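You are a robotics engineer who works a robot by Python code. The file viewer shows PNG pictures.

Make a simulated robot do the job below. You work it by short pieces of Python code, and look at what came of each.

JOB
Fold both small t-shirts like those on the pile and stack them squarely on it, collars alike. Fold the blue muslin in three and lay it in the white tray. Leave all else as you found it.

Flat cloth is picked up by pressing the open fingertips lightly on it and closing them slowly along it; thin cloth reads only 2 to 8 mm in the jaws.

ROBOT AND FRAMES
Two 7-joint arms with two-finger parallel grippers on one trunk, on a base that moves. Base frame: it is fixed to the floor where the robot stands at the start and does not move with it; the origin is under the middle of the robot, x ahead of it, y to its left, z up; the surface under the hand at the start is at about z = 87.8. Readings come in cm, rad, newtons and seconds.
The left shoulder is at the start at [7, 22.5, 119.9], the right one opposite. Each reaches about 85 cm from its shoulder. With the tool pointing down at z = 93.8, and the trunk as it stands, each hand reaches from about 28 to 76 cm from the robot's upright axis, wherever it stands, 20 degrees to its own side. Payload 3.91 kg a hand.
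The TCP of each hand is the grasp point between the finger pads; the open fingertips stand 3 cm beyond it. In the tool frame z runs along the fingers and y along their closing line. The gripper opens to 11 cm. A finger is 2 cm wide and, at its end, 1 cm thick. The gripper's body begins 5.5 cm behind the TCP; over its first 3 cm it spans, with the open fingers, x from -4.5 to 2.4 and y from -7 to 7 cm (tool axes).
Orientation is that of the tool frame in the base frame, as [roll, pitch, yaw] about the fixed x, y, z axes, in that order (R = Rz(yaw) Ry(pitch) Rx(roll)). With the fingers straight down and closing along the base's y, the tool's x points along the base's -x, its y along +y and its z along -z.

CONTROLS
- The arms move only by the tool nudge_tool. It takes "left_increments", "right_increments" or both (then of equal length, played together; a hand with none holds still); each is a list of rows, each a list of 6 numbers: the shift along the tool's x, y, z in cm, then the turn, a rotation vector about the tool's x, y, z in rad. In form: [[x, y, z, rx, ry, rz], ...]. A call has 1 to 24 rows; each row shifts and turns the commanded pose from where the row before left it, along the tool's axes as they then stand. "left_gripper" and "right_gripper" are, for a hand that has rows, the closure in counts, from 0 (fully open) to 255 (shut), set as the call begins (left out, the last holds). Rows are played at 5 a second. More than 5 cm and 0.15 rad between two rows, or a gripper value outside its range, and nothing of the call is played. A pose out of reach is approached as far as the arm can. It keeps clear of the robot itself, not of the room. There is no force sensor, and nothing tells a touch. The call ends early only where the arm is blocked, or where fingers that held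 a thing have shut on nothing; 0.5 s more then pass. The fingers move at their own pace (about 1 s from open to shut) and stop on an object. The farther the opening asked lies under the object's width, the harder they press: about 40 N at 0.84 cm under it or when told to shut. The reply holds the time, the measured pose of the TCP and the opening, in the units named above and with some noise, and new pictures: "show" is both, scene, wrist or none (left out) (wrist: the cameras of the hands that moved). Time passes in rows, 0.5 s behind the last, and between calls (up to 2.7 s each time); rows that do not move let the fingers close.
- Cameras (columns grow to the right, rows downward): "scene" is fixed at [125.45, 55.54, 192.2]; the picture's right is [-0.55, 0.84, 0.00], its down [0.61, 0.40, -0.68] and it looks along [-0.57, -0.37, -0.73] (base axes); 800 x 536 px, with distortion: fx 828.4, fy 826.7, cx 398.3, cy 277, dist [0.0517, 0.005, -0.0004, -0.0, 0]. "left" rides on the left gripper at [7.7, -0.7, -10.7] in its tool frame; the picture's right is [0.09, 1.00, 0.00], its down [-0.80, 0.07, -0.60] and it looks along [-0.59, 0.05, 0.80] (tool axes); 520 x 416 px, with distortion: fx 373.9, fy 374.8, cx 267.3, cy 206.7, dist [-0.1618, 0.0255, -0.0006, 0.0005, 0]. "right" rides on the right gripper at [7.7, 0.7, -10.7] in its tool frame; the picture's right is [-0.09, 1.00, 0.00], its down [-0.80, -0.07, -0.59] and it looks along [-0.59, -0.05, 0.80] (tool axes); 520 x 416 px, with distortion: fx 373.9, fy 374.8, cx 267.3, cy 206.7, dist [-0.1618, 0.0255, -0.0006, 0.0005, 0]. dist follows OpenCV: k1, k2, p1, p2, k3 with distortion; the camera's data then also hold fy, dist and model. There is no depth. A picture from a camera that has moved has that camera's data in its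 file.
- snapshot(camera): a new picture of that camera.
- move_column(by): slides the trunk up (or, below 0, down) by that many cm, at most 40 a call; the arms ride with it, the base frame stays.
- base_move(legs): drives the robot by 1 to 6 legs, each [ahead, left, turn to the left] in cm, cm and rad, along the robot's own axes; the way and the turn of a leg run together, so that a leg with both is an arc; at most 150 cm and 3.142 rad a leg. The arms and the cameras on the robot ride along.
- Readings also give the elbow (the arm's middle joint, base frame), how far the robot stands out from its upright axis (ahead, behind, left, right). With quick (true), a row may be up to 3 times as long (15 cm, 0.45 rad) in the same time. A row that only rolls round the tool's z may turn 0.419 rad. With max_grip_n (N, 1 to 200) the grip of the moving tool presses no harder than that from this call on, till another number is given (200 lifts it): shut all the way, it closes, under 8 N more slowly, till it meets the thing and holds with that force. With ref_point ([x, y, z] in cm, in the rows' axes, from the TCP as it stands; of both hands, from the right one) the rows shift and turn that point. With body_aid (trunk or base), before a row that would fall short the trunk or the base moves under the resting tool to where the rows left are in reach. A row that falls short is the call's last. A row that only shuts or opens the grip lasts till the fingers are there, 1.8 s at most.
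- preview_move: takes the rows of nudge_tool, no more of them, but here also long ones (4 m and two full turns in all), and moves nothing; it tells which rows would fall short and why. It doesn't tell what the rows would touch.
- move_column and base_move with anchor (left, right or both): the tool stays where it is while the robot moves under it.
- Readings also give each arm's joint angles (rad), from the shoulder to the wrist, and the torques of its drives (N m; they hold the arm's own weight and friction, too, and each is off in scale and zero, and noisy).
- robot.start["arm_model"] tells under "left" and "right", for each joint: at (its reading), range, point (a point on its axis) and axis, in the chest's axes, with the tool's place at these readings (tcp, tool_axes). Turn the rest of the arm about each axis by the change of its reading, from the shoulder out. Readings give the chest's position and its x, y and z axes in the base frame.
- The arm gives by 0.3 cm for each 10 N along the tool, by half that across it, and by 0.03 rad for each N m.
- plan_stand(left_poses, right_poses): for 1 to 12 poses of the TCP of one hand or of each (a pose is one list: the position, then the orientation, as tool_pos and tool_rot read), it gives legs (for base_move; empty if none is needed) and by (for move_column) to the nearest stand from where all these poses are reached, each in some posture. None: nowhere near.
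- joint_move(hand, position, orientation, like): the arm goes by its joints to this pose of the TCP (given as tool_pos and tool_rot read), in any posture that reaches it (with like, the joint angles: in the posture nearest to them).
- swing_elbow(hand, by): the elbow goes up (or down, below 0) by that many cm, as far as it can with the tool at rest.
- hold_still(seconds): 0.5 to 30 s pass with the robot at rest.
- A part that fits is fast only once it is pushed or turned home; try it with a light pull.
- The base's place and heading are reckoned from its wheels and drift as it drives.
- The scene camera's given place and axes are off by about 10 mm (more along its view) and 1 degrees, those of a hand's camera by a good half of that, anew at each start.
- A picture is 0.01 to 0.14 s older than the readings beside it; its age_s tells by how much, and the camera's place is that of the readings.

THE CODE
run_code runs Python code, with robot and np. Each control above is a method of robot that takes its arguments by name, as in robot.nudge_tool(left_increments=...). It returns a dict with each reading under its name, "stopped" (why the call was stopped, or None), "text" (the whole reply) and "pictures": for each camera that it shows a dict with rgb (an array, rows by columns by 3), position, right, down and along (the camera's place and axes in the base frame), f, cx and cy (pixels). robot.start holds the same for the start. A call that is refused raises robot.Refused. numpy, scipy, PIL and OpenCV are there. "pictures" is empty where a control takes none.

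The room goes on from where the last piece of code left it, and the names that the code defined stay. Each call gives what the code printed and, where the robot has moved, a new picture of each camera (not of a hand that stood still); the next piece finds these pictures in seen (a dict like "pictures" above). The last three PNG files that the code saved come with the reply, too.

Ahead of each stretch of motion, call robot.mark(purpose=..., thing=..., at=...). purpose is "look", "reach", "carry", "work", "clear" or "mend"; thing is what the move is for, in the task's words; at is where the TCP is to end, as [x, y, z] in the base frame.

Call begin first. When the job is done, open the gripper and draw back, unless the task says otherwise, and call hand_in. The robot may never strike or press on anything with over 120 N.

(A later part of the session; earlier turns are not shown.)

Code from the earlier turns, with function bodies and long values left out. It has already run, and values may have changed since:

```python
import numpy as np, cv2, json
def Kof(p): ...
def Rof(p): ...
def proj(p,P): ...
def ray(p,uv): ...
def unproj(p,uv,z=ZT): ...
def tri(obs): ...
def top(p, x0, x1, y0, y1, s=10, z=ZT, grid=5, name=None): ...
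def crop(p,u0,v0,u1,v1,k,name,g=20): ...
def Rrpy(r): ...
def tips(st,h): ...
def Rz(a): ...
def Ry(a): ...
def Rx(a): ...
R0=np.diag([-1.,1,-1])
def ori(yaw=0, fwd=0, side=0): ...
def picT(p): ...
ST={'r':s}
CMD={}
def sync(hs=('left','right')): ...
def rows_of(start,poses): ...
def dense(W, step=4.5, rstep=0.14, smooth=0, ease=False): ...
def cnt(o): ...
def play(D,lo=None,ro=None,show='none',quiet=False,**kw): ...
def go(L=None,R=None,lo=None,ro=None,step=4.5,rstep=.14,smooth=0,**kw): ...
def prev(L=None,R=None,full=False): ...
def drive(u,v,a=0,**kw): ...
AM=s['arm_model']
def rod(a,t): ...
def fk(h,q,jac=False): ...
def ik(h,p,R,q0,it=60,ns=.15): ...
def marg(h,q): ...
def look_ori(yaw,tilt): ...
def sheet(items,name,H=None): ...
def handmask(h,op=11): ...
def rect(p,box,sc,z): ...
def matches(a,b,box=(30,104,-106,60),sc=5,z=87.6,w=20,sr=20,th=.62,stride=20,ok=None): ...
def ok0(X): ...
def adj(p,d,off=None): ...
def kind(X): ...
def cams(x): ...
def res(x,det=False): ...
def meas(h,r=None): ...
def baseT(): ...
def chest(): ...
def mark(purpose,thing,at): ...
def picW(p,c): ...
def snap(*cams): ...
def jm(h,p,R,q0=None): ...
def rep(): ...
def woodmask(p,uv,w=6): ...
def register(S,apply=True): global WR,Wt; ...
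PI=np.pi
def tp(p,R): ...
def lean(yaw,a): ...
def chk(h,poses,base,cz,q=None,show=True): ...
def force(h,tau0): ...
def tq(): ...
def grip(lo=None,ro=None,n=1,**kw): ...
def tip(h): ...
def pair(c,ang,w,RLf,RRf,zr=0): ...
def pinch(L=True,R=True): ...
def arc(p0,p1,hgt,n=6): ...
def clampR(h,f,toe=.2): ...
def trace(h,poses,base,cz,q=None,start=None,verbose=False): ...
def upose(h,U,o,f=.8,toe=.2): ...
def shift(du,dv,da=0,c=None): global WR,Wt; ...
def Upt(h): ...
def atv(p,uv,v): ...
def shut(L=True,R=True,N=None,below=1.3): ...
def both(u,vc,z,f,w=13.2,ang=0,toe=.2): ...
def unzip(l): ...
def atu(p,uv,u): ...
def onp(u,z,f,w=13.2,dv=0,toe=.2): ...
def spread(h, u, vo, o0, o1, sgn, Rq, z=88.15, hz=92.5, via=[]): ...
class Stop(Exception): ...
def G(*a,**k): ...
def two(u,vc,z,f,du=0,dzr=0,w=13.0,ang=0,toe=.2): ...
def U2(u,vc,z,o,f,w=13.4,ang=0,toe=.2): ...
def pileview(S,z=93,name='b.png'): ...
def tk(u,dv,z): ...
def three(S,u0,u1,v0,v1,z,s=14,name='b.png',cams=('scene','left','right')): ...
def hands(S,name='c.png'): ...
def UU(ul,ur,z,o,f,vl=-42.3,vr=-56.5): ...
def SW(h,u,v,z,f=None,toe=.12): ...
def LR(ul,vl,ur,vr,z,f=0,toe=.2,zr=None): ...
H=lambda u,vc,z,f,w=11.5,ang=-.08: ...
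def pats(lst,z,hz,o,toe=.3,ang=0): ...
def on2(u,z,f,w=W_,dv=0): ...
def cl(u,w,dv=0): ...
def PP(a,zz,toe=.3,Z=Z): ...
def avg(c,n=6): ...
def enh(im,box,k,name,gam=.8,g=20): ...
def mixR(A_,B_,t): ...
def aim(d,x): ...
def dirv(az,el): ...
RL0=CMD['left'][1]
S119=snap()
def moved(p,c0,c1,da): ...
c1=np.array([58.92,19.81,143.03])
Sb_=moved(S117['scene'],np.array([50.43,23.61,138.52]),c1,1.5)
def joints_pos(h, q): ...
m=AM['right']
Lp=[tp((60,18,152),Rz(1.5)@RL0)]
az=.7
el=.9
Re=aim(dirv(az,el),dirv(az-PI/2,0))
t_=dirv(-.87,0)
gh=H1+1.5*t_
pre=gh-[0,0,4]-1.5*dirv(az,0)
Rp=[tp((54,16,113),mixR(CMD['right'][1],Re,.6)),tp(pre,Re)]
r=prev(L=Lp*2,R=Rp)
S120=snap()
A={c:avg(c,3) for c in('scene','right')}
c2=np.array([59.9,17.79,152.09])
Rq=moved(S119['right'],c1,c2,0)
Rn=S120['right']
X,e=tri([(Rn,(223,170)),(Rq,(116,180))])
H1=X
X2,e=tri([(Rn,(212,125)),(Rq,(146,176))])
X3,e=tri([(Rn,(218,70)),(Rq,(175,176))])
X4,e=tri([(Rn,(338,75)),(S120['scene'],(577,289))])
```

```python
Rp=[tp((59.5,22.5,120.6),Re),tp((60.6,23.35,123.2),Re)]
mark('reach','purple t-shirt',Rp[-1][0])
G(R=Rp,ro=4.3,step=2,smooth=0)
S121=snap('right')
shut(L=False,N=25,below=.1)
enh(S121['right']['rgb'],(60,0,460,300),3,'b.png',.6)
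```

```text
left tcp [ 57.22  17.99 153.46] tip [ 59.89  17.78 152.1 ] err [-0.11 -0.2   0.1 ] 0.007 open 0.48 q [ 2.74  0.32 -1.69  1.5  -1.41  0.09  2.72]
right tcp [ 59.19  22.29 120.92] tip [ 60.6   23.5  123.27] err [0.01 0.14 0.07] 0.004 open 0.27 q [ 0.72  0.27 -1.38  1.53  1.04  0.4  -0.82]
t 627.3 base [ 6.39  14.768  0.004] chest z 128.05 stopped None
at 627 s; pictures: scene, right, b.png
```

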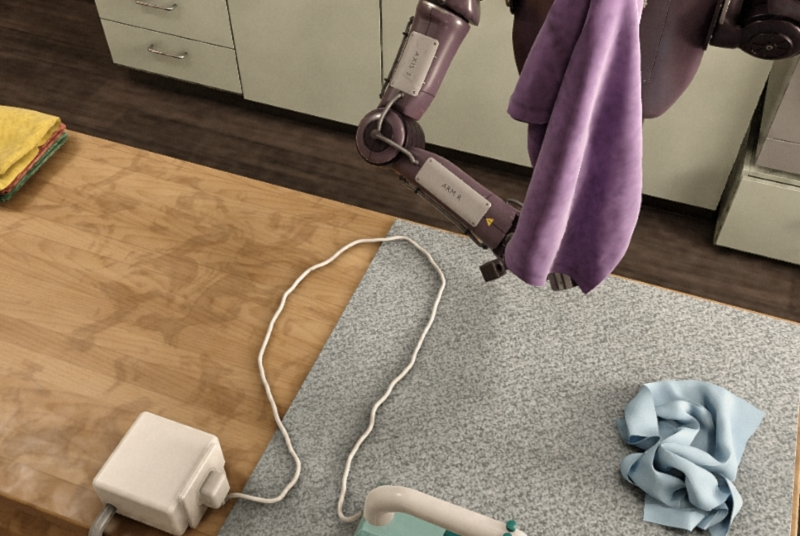

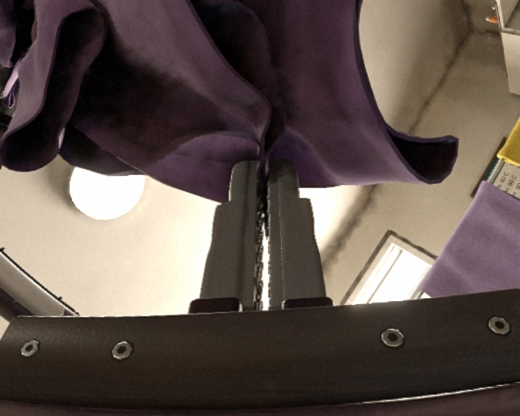

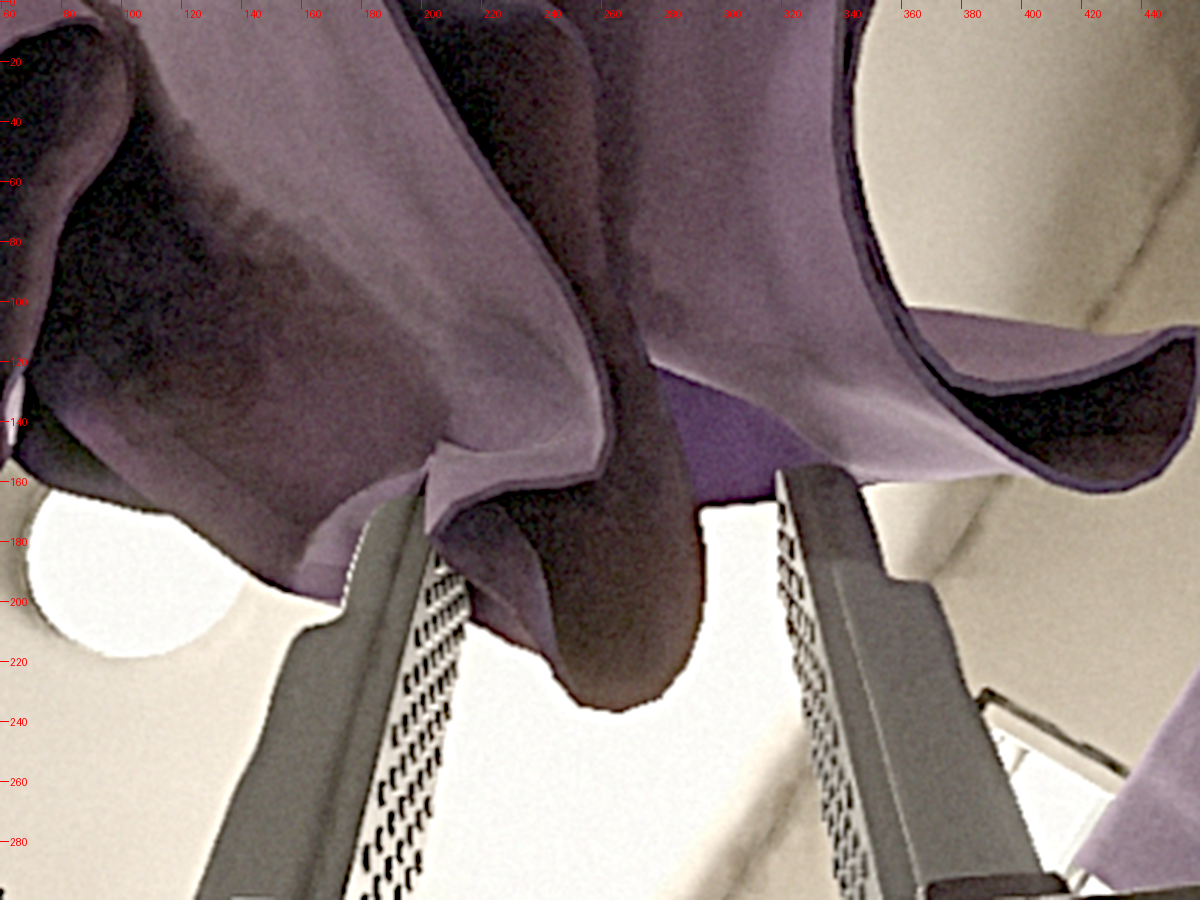

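```python
def inR(h,f,toe=.2):   # like clampR but camera on the inner side
    sg=1 if h=='left' else -1
    return Ry(-f)@Rx(-sg*toe)@Rz(PI/2*sg)@R0
R1=aim(dirv(.8,.3),dirv(.8-PI/2,0)); R2=aim(dirv(.9,-.25),dirv(.9-PI/2,0)); R3=lean(-PI,1.05)@np.eye(3); R4=inR('right',1.0,.25)
R3=aim(dirv(.6,-.5),(0,0,1))
Rp=[tp((57,14,125),R1),tp((54,6,131),R2),tp((54,9,134),R3),tp((54,12,136),R4)]
r=prev(R=Rp); trace('right',Rp,baseT(),128,verbose=True)
Lp=[tp((58,24,144),Rz(1.0)@RL0),tp((56,27,134),Rz(.5)@RL0)]
r=prev(L=Lp)
```

```text
every row is in reach
right 0.22(j4)[ 0.8  1.  -1.2  2.3  0.5 -0.2 -0.6] 0.14(j4)[ 1.3  1.4 -0.9  2.4 -0.6  0.1  0.3] 0.24(j4)[ 2.1  1.  -1.2  2.3 -1.2 -0.1 -0.7] 0.21(j5)[ 2.6  0.6 -1.7  2.2 -1.3 -0.  -1.6]
every row is in reach
at 627 s; pictures: scene
```

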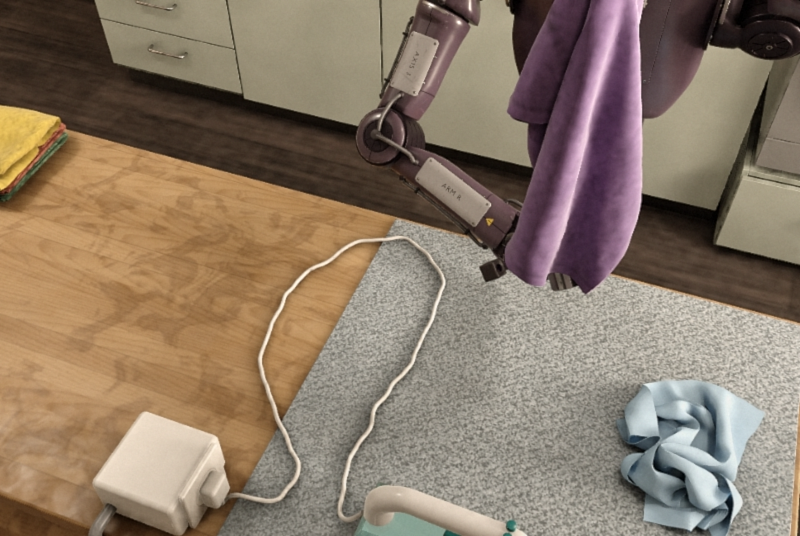

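```python
mark('carry','purple t-shirt',(53,12,148))
G(L=Lp,R=Rp[:2],step=4,smooth=1); rep()
assert ST['r']['right_opening']>.15
ST['r']=robot.move_column(by=11); sync(); rep()
up=np.array([0,0,11.])
Rp2=[(p+up,R) for p,R in Rp[2:]]
Lp2=[tp((53,35,143),Rz(.3)@clampR('left',0,1.0)),tp((52,34,125),Rz(.2)@clampR('left',0,1.15))]
r=prev(L=Lp2,R=Rp2); assert 'every row' in r['text']
grip(lo=6,n=3,max_grip_n=200,quiet=True)
G(L=Lp2,R=Rp2,step=4,smooth=1); rep()
S122=snap(); hands(S122); enh(S122['scene']['rgb'],(440,0,680,340),3,'a.png')
```

```text
left tcp [ 54.69  29.14 135.43] tip [ 55.98  26.8  134.08] err [-0.03 -0.2   0.07] 0.005 open 0.48 q [ 2.29  1.28 -1.71  2.04 -0.74  0.54  1.79]
right tcp [ 52.18   3.83 131.79] tip [ 53.99   6.1  131.05] err [-0.02  0.11  0.05] 0.005 open 0.27 q [ 1.44  1.44 -0.98  2.38 -0.58  0.09  0.3 ]
t 629.7 base [ 6.39  14.768  0.004] chest z 128.02 stopped None
left tcp [ 54.73  29.15 146.4 ] tip [ 56.02  26.81 145.04] err [0. 0. 0.] 0.0 open 0.48 q [ 2.31  1.29 -1.74  2.05 -0.74  0.54  1.79]
right tcp [ 52.27   3.88 142.74] tip [ 54.09   6.15 142.  ] err [0. 0. 0.] 0.0 open 0.27 q [ 1.42  1.44 -0.96  2.38 -0.58  0.09  0.3 ]
t 631.7 base [ 6.39  14.768  0.004] chest z 139.08 stopped None
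every row is in reach
left tcp [ 51.42  36.75 126.29] tip [ 51.95  34.06 125.06] err [-0.04  0.06  0.06] 0.004 open 5.95 q [ 1.99  1.54 -2.01  2.01 -0.6   0.81  1.09]
right tcp [ 51.4   11.27 148.65] tip [ 53.84  12.03 147.08] err [-0.16  0.01  0.08] 0.006 open 0.27 q [ 2.6   0.64 -1.64  2.16 -1.27  0.   -1.62]
t 638.8 base [ 6.39  14.768  0.004] chest z 138.99 stopped None
at 640 s; pictures: scene, right, left, c.png, a.png
```

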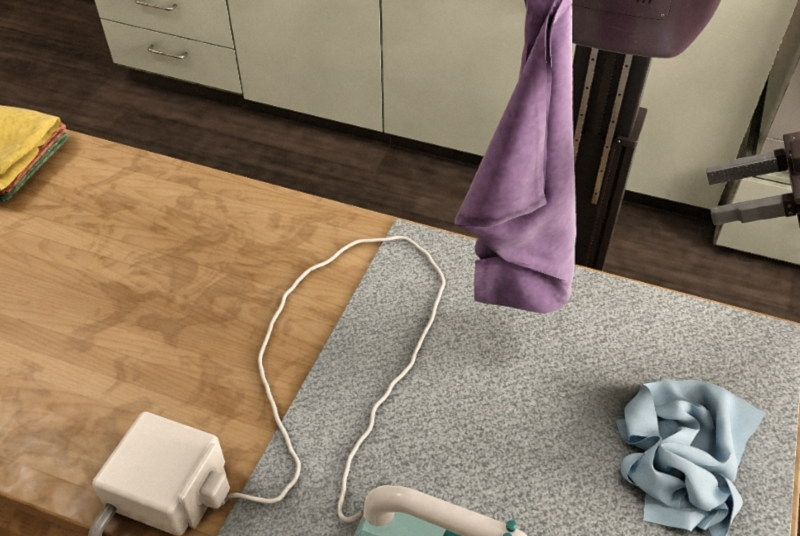

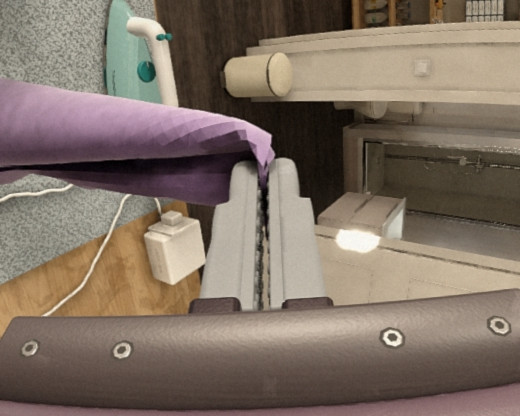

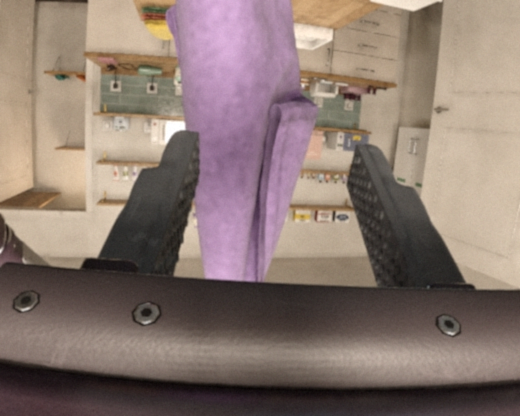

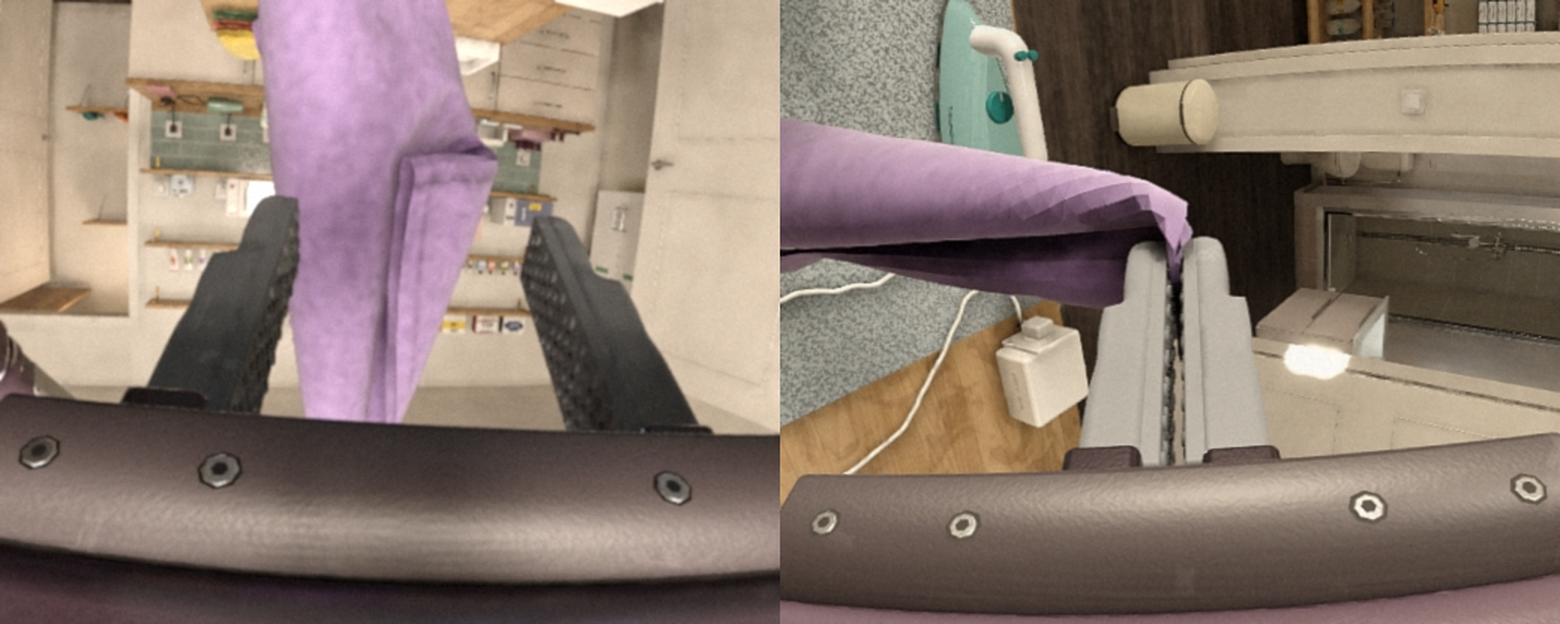

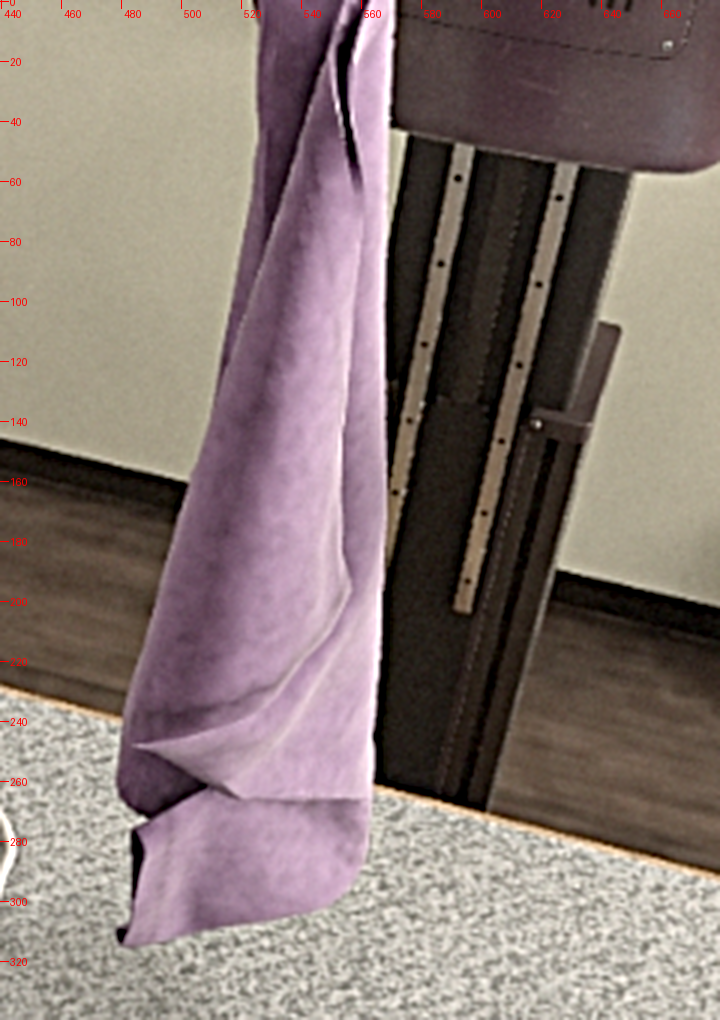

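```python
S123=snap(); A={c:avg(c,3) for c in('scene','left')}
enh(A['scene'],(450,120,600,320),5,'a.png'); enh(A['left'],(160,20,360,290),4,'b.png',1.2)
```

```text
at 641 s; pictures: a.png, b.png
```

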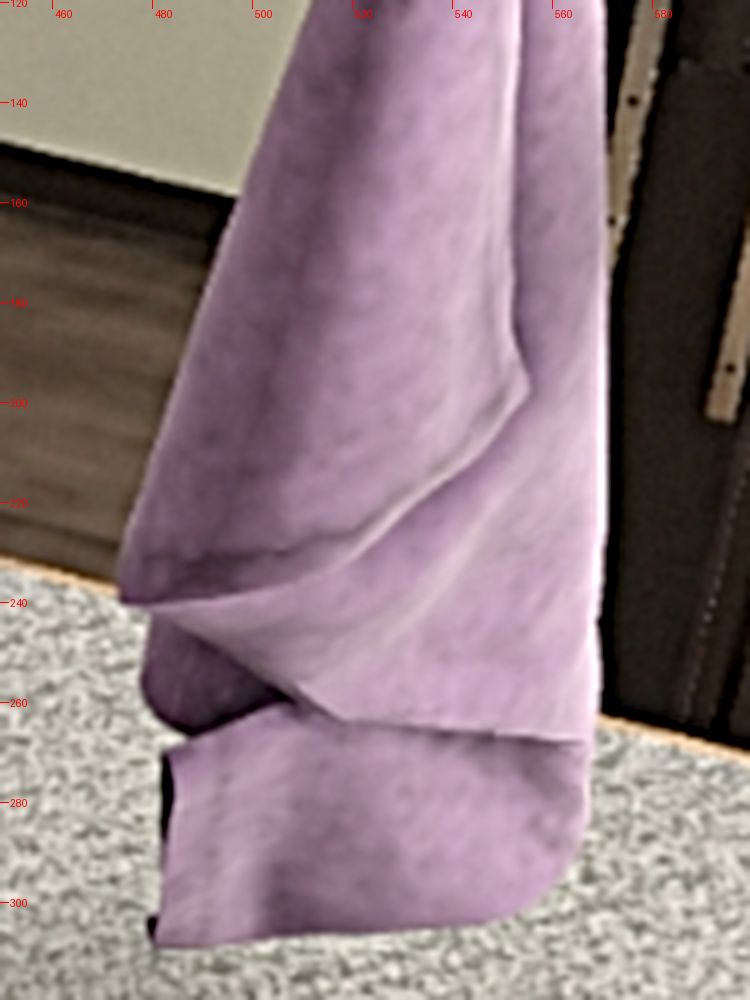

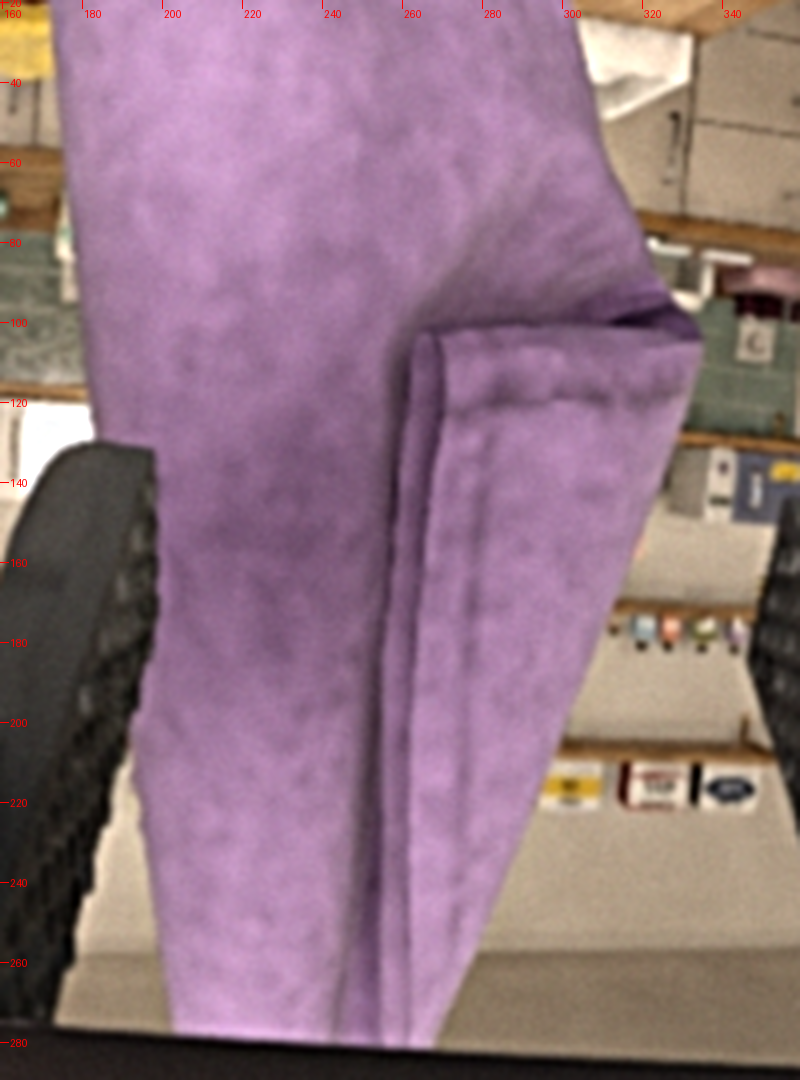

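```python
S124=snap('left','scene');L_,Sc=S124['left'],S124['scene']
print(np.abs(S124['scene']['rgb'].astype(float)-A['scene'])[180:300,470:570].mean())
for n,a,b in [('H2',(267,103),(554,197)),('nose',(334,104),(474,239)),('nose2',(334,104),(518,231)),('hem up',(263,200),(551,110))]:
    X,e=tri([(L_,a),(Sc,b)]); print(n,X.round(1),np.round(e,2))
z0=tri([(L_,(267,103)),(Sc,(554,197))])[0][2]
for uv in[(554,197),(545,208),(535,219),(520,231),(500,237),(474,239),(570,190)]:
    X=unproj(Sc,uv,z0)[0];print(uv,X.round(1),proj(L_,X).round(0))
enh(L_['rgb'],(160,20,360,290),3,'b.png',1.2);enh(Sc['rgb'],(450,120,600,320),4,'a.png')
```

```text
1.236166531816125
H2 [ 55.4  16.9 121.9] [0.12 0.12]
nose [ 64.6   9.6 120.8] [0. 0.]
nose2 [ 62.4  14.4 121.4] [0.29 0.29]
hem up [ 55.3  14.5 132.1] [1.79 1.79]
(554, 197) [ 55.2  16.8 121.9] [[264. 104.]]
(545, 208) [ 57.5  16.3 121.9] [[288. 106.]]
(535, 219) [ 59.8  15.7 121.9] [[311. 109.]]
(520, 231) [ 62.5  14.6 121.9] [[333. 112.]]
(500, 237) [ 64.3  12.6 121.9] [[342. 114.]]
(474, 239) [ 65.7   9.9 121.9] [[343. 115.]]
(570, 190) [ 53.2  18.3 121.9] [[244. 101.]]
at 641 s; pictures: b.png, a.png
```

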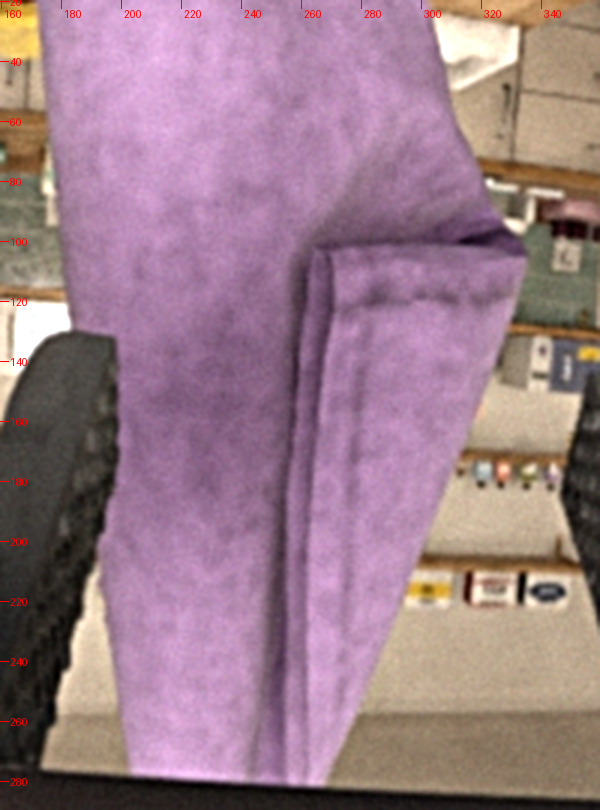

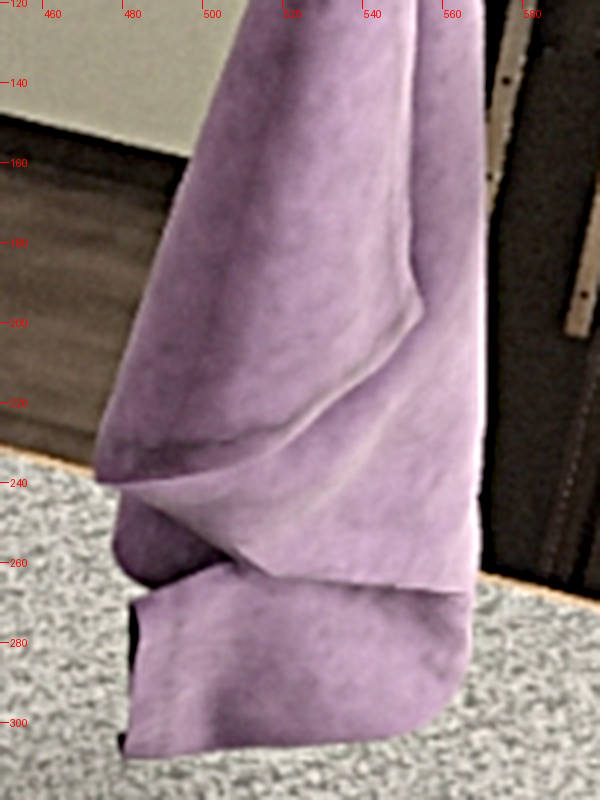

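```python
Rl=aim(dirv(-.55,-.1),(0,0,-1))
Lp=[tp((50.5,21.3,123.6),Rl)]
r=prev(L=Lp); trace('left',Lp,baseT(),139,verbose=True); assert 'every row' in r['text']
mark('reach','purple t-shirt',Lp[-1][0])
G(L=Lp,lo=3.4,step=3); rep()
S125=snap('left','scene'); A={c:avg(c,3) for c in('left',)}
enh(A['left'],(100,0,440,290),4,'b.png',1.1);enh(S125['scene']['rgb'],(450,100,680,320),4,'a.png')
```

```text
left hand would fall short: row 1 (row 1: the arm would meet the robot's body; short by 2.4 cm and 0.14 rad; the last pose is in reach with the trunk moved by 5.0 cm; with body_aid the robot looks for a place from which the rows are in reach)
left X5(j4)[ 1.2  1.2 -2.   2.5  0.8 -0.5  0.7]
Traceback (most recent call last):
  File "code192", line 4, in <module>
    r=prev(L=Lp); trace('left',Lp,baseT(),139,verbose=True); assert 'every row' in r['text']
                                                                    ^^^^^^^^^^^^^^^^^^^^^^^^
AssertionError
at 641 s; pictures: scene
```

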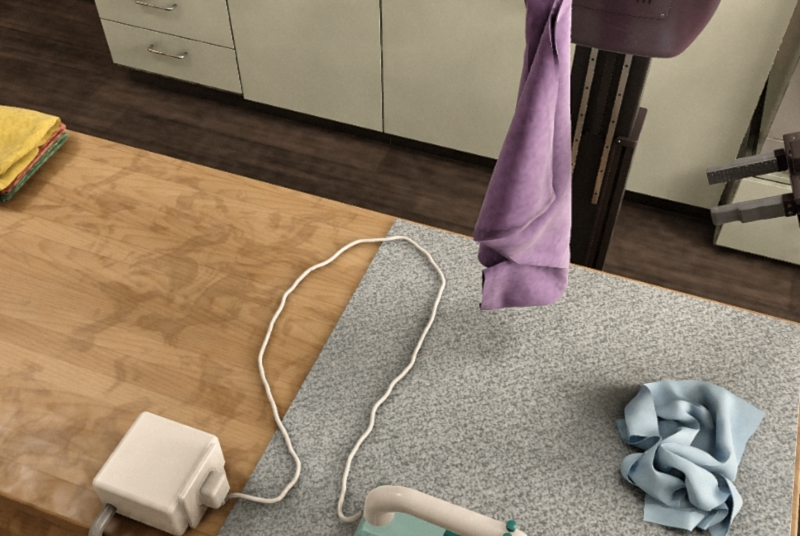

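```python
Rp=[(CMD['right'][0]+[7,0,0],CMD['right'][1])]
Lp=[tp((57.2,21.5,123.6),Rl)]
r=prev(L=Lp,R=Rp); trace('left',Lp,baseT(),139,verbose=True); assert 'every row' in r['text']
mark('reach','purple t-shirt',Lp[-1][0])
G(L=Lp,R=Rp,lo=3.4,step=3,rstep=.1); rep()
robot.hold_still(seconds=1.0)
S125=snap('left','scene'); A={c:avg(c,2) for c in('left',)}
enh(A['left'],(100,0,440,290),4,'b.png',1.1);enh(S125['scene']['rgb'],(450,130,680,350),4,'a.png')
```

```text
every row is in reach
left 0.15(j4)[ 1.3  1.2 -1.9  2.4  0.6 -0.5  1. ]
left tcp [ 54.52  23.04 124.08] tip [ 57.06  21.47 123.78] err [-0.13 -0.02  0.18] 0.004 open 3.47 q [ 1.52  1.14 -2.17  2.38  0.64 -0.55  1.08]
right tcp [ 58.37  11.22 148.64] tip [ 60.81  11.98 147.07] err [-0.19 -0.04  0.07] 0.006 open 0.27 q [ 2.51  0.6  -1.73  1.97 -1.16 -0.08 -1.8 ]
t 644.0 base [ 6.39  14.768  0.004] chest z 139.04 stopped None
at 646 s; pictures: scene, right, left, b.png, a.png
```

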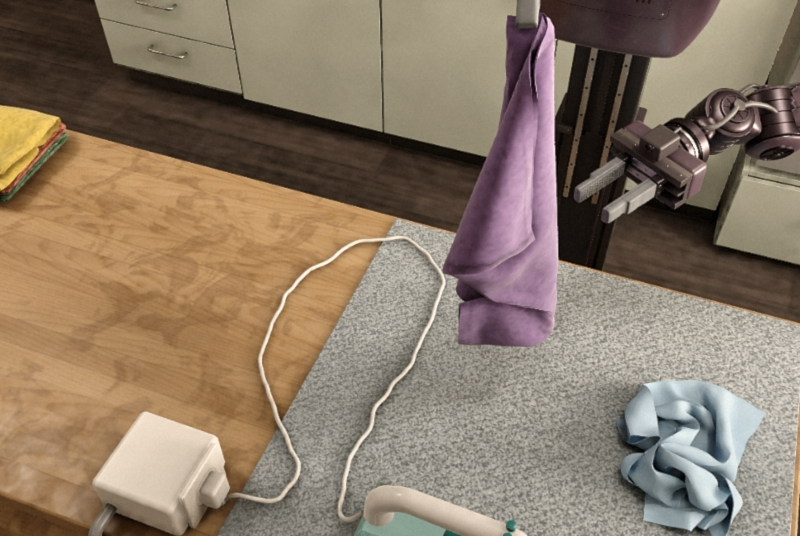

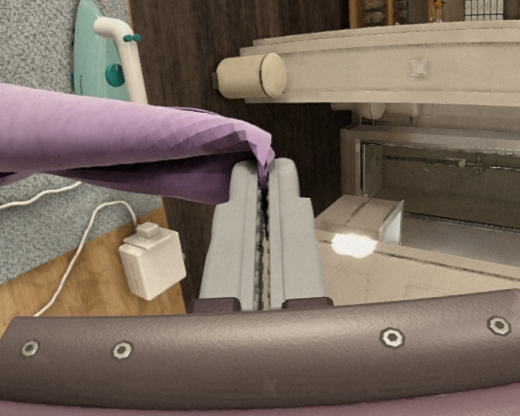

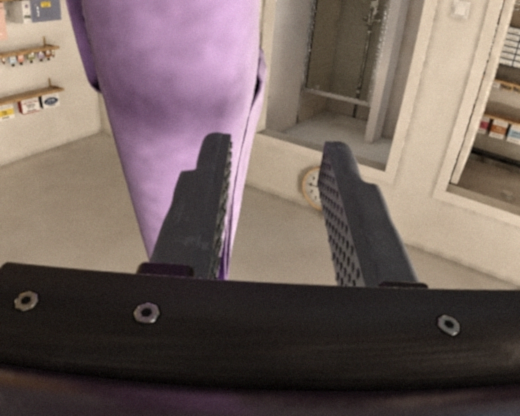

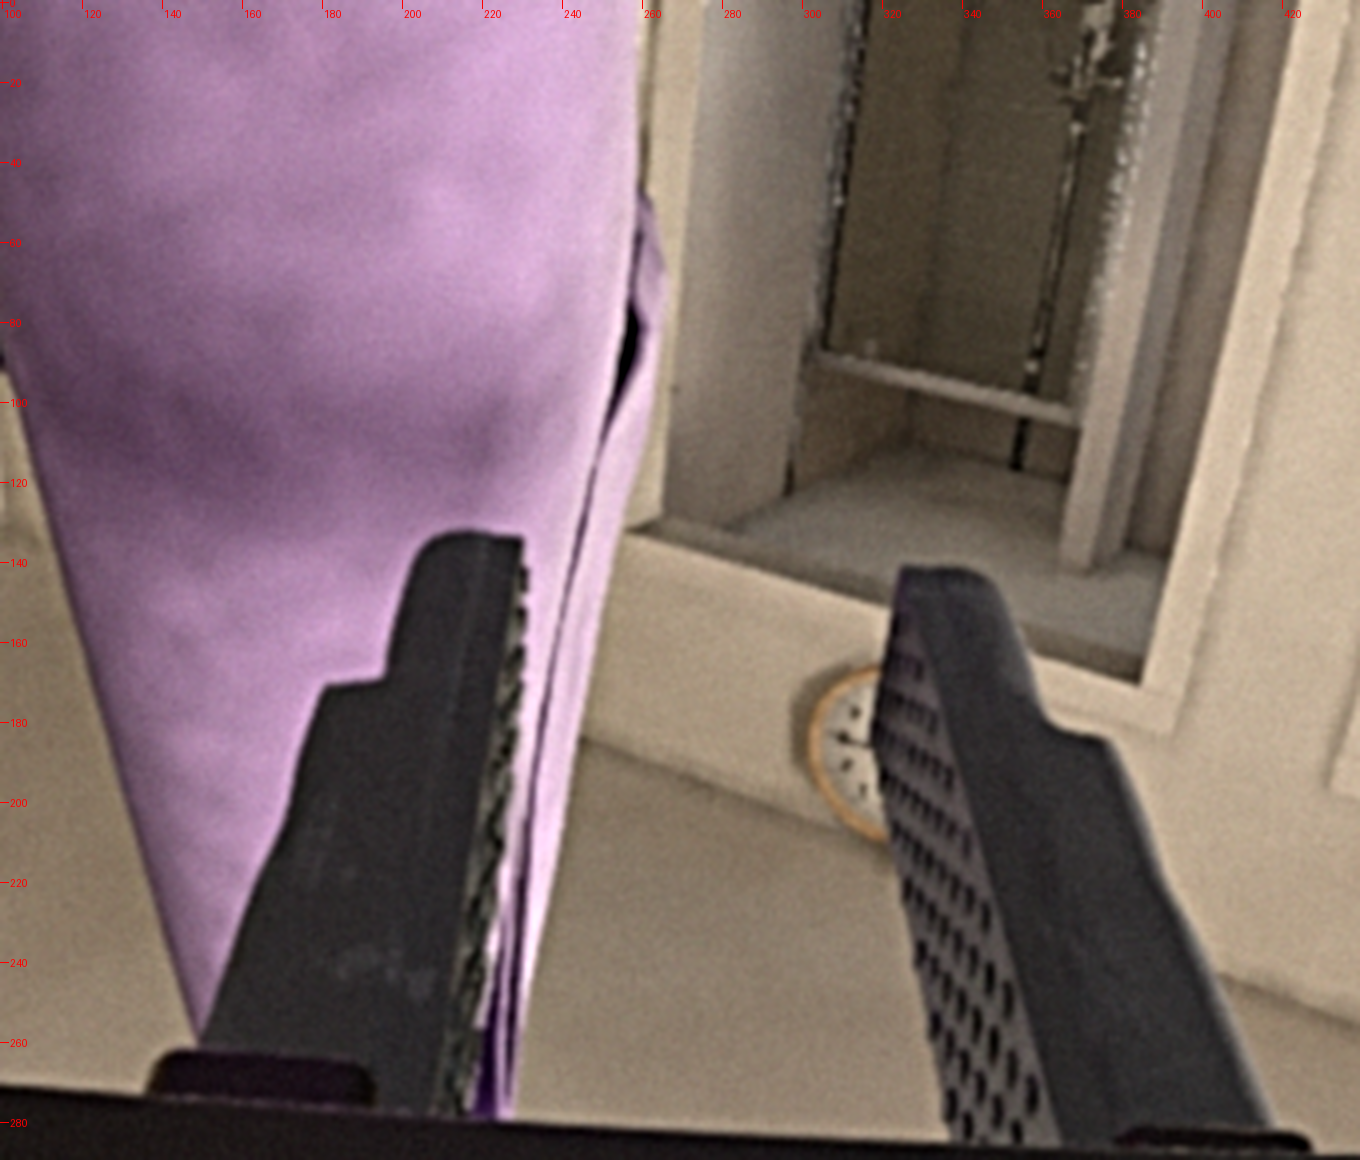

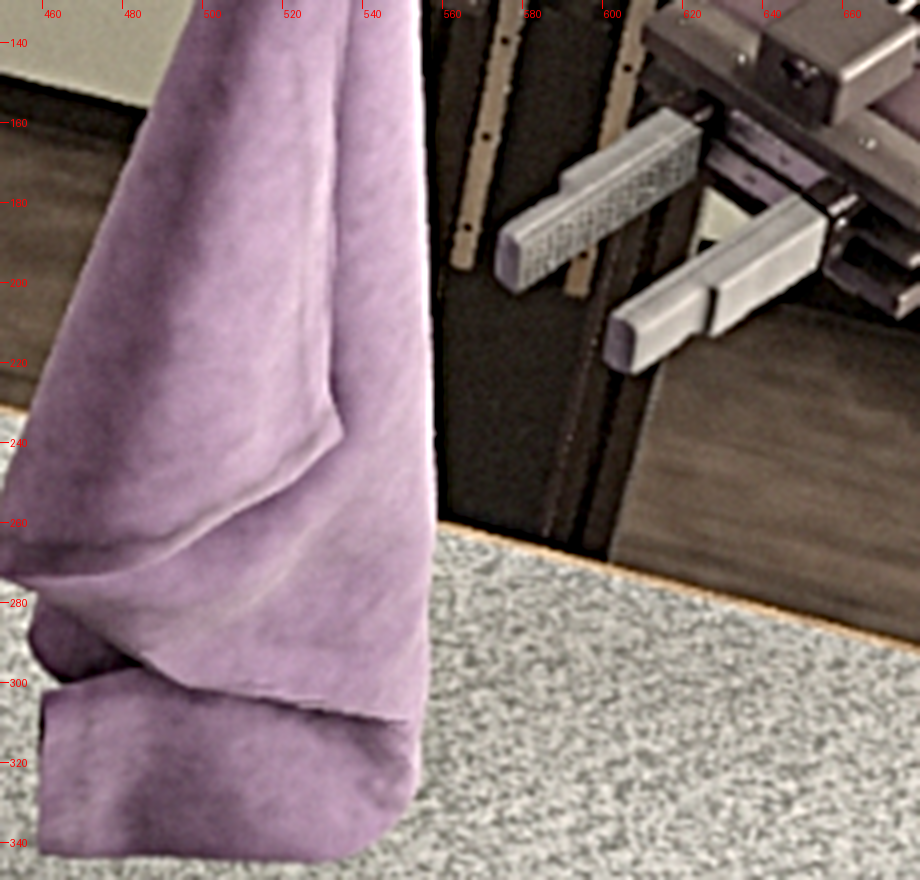

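```python
X,e=tri([(S125['left'],(258,74)),(S125['scene'],(535,238))]);print(X.round(2),e); H2=X
Rl=aim(dirv(-.55,-.05),(0,0,-1)); nrm=dirv(-.55+PI/2,0)
inner=H2+[0,0,1.6]-2.0*dirv(-.55,0)-2.0*nrm
c_=inner+2.3*nrm; print(c_)
Lp=[tp(c_+1.8*nrm-1.0*dirv(-.55,0),Rl),tp(c_,Rl)]
r=prev(L=Lp); assert 'every row' in r['text']
mark('reach','purple t-shirt',Lp[-1][0])
G(L=Lp,lo=4.6,step=1.2); rep()
S126=snap('left','scene')
enh(S126['left']['rgb'],(100,0,440,290),4,'b.png',1.1);enh(S126['scene']['rgb'],(420,130,650,350),4,'a.png')
```

```text
[ 63.09  16.56 121.93] [0.0779406852474044, 0.07794068524738319]
[ 61.54246979  17.86006339 123.53320336]
every row is in reach
left tcp [ 58.79  19.38 123.84] tip [ 61.34  17.8  123.68] err [-0.2  -0.04  0.16] 0.008 open 4.66 q [ 1.46  0.94 -2.07  2.2   0.67 -0.59  1.14]
right tcp [ 58.43  11.18 148.57] tip [ 60.87  11.94 147.  ] err [-0.13 -0.07 -0.  ] 0.005 open 0.27 q [ 2.51  0.6  -1.73  1.98 -1.16 -0.08 -1.8 ]
t 647.6 base [ 6.39  14.768  0.004] chest z 139.04 stopped None
at 648 s; pictures: scene, left, b.png, a.png
```

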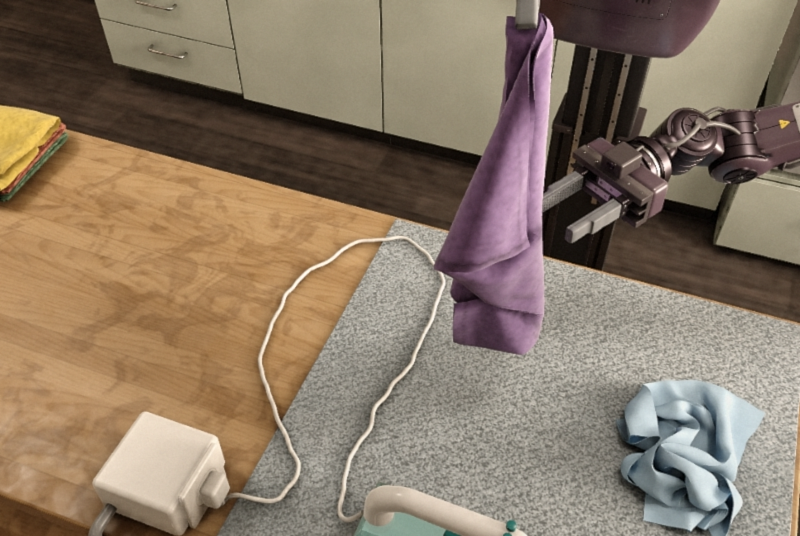

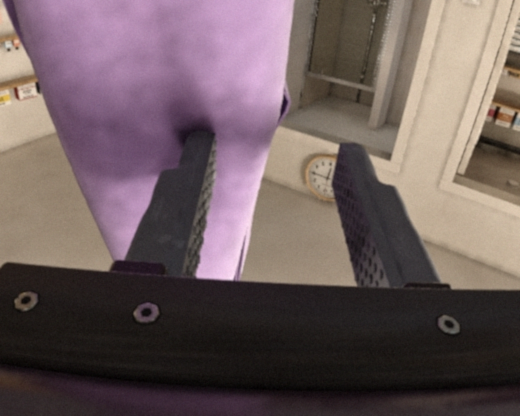

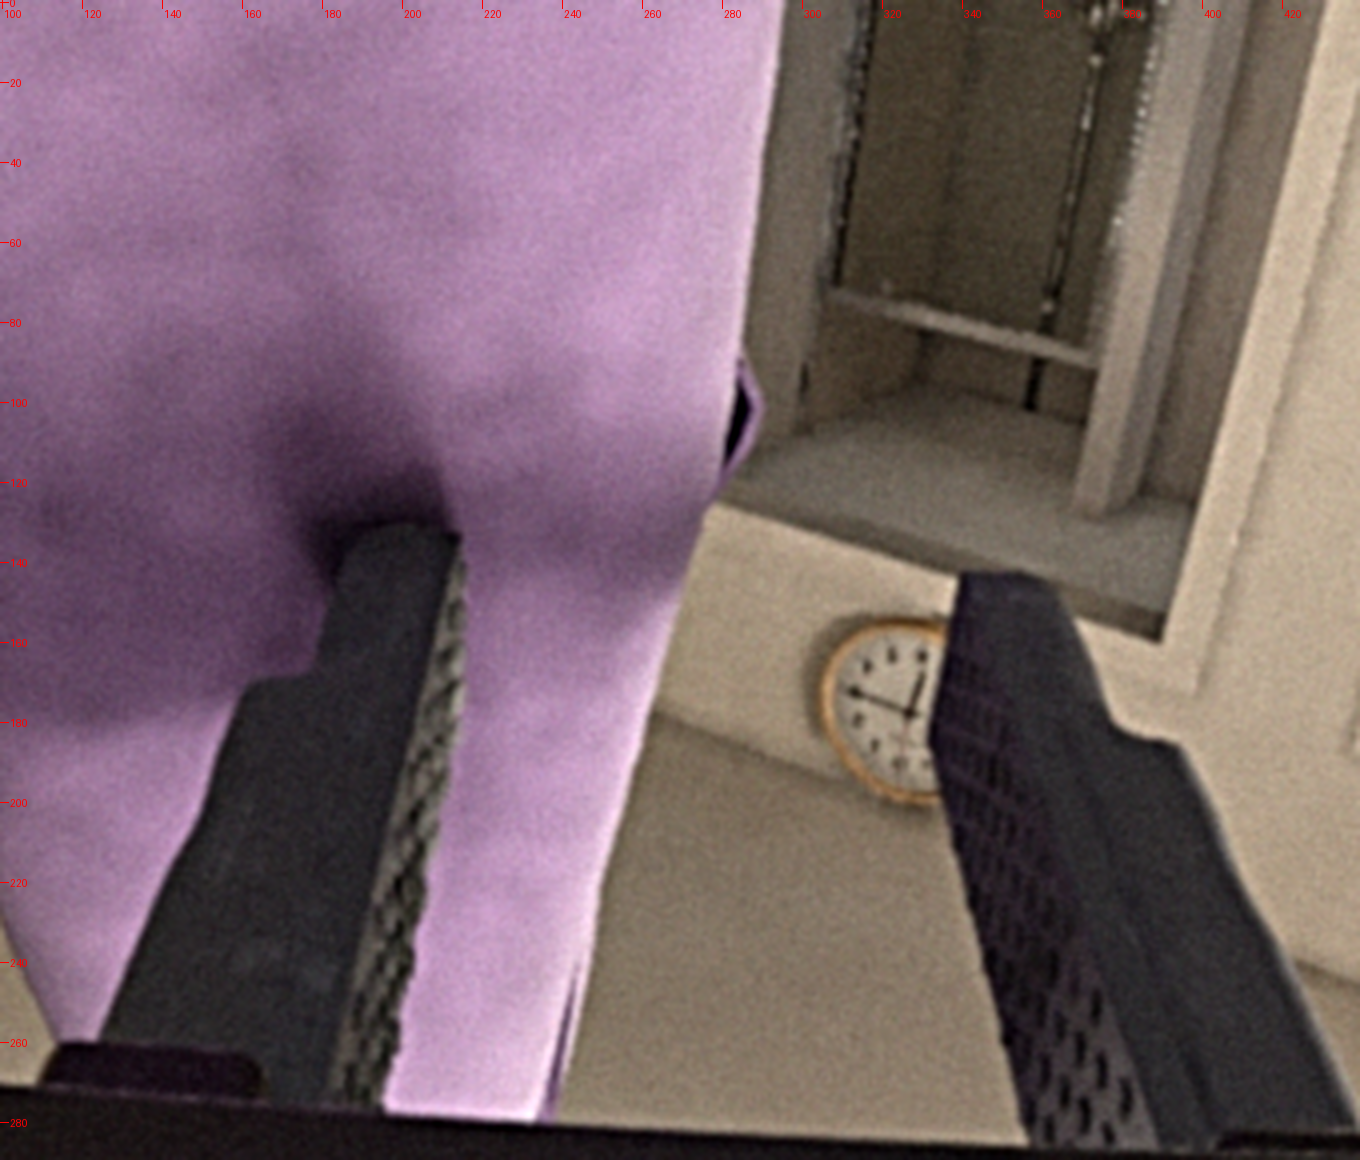

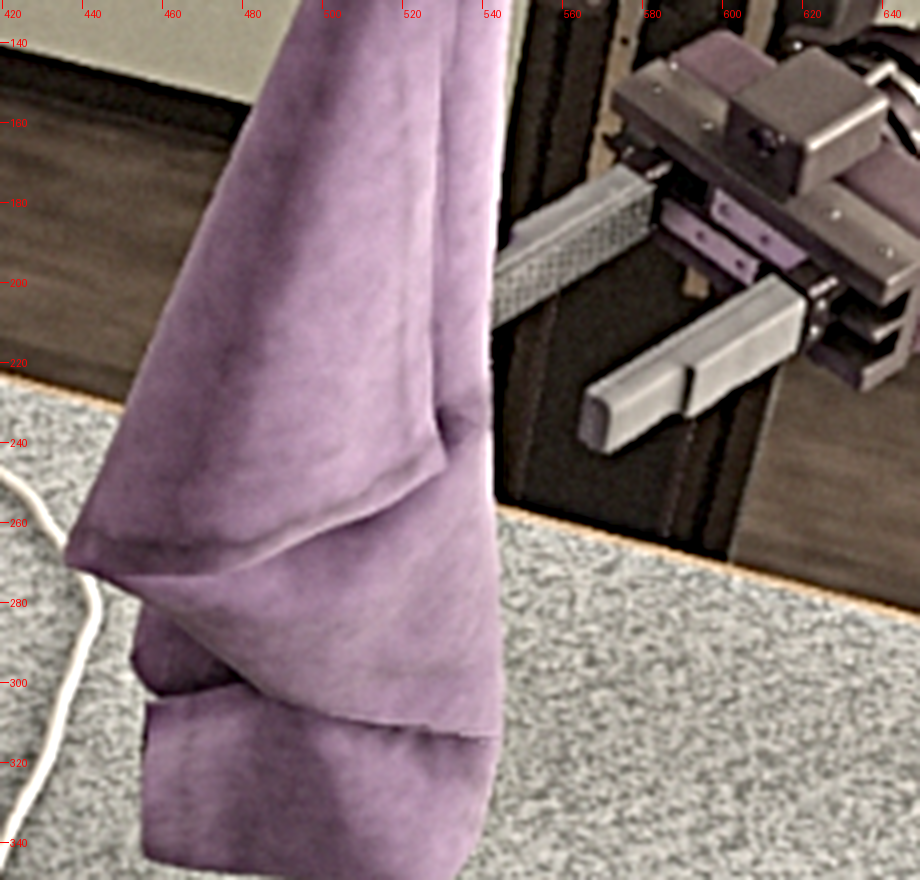

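```python
L_,Sc=S124['left'],S124['scene']
for a,b in[((303,25),(518,263)),((310,60),(505,255)),((322,88),(488,244))]:
    X,e=tri([(L_,a),(Sc,b)]); print(X.round(1),np.round(e,2))
t_=dirv(-.25,0); n_=dirv(-.25+PI/2,0); ez=np.array([0,0,1.])
H2=np.array([62.6,16.8,121.9])
def below(cn,ct,cz):
    d=-cn*n_+ct*t_+cz*ez; d/=np.linalg.norm(d); x=np.cross(n_,d); x*=np.sign(x@t_); return aim(d,x)
for par in((.72,.3,.62),(.62,.3,.72),(.55,.4,.72)):
    Rb=below(*par); pre=H2+3.5*t_+3.5*n_-3.5*ez; g=H2+3*t_-1*n_+1.5*ez
    P=[tp((61,24,121),mixR(CMD['left'][1],Rb,.4)),tp(pre,Rb),tp(g,Rb)]
    print(par,end=' ');r=prev(L=P); trace('left',P,baseT(),139,verbose=True)
```

```text
[ 59.3  14.2 113.9] [0.5 0.5]
[ 60.9  12.7 116.6] [0.66 0.66]
[ 62.8  10.9 119.2] [0.31 0.31]
(0.72, 0.3, 0.62) every row is in reach
left 0.51(j5)[ 1.   1.  -1.9  1.9  1.   0.2  0.9] 0.51(j6)[ 0.7  0.2 -1.   0.6  0.9  1.5  0.8] 0.51(j5)[ 0.8  0.4 -1.3  1.   1.   1.1  0.8]
(0.62, 0.3, 0.72) every row is in reach
left 0.44(j5)[ 1.   1.  -1.8  1.8  1.   0.2  0.8] 0.41(j6)[ 0.7  0.1 -0.8  0.6  0.8  1.6  0.7] 0.52(j5)[ 0.7  0.2 -1.1  0.9  0.9  1.2  0.7]
(0.55, 0.4, 0.72) every row is in reach
left 0.45(j5)[ 1.   1.  -1.9  1.9  1.   0.1  0.9] 0.44(j5)[ 0.6  0.2 -0.9  0.7  1.   1.4  0.9] 0.45(j5)[ 0.7  0.3 -1.2  1.   1.   1.   0.8]
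at 650 s; pictures: scene
```

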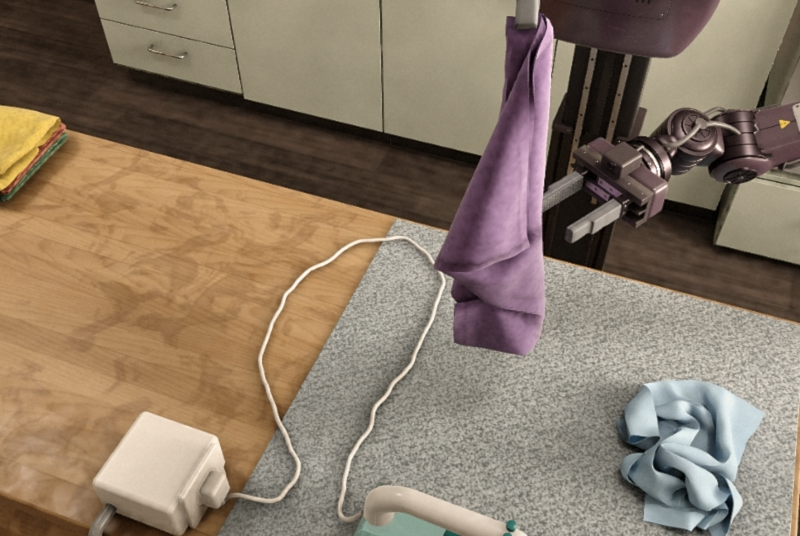

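```python
Rb=below(.62,.3,.72); pre=H2+3.2*t_+2.5*n_-3.5*ez
P=[tp((60.5,22.5,122),mixR(CMD['left'][1],Rb,.25)),tp(pre+2*n_-[1.5,0,0],mixR(CMD['left'][1],Rb,.75)),tp(pre,Rb)]
r=prev(L=P); assert 'every row' in r['text']
mark('reach','purple t-shirt',P[-1][0])
G(L=P,lo=3.4,step=3,smooth=1); rep()
robot.hold_still(seconds=1.0)
S127=snap('left','scene')
enh(S127['left']['rgb'],(80,0,460,290),3,'b.png',1.);enh(S127['scene']['rgb'],(420,130,650,350),4,'a.png')
```

```text
every row is in reach
left tcp [ 65.77  20.37 116.31] tip [ 66.18  18.33 118.47] err [-0.14 -0.09  0.08] 0.006 open 3.47 q [ 0.69  0.04 -0.8   0.49  1.07  1.64  0.94]
right tcp [ 58.47  11.07 148.55] tip [ 60.91  11.82 146.98] err [-0.08 -0.19 -0.02] 0.004 open 0.27 q [ 2.51  0.6  -1.73  1.98 -1.16 -0.08 -1.8 ]
t 653.5 base [ 6.39  14.768  0.004] chest z 139.02 stopped None
at 655 s; pictures: scene, left, b.png, a.png
```

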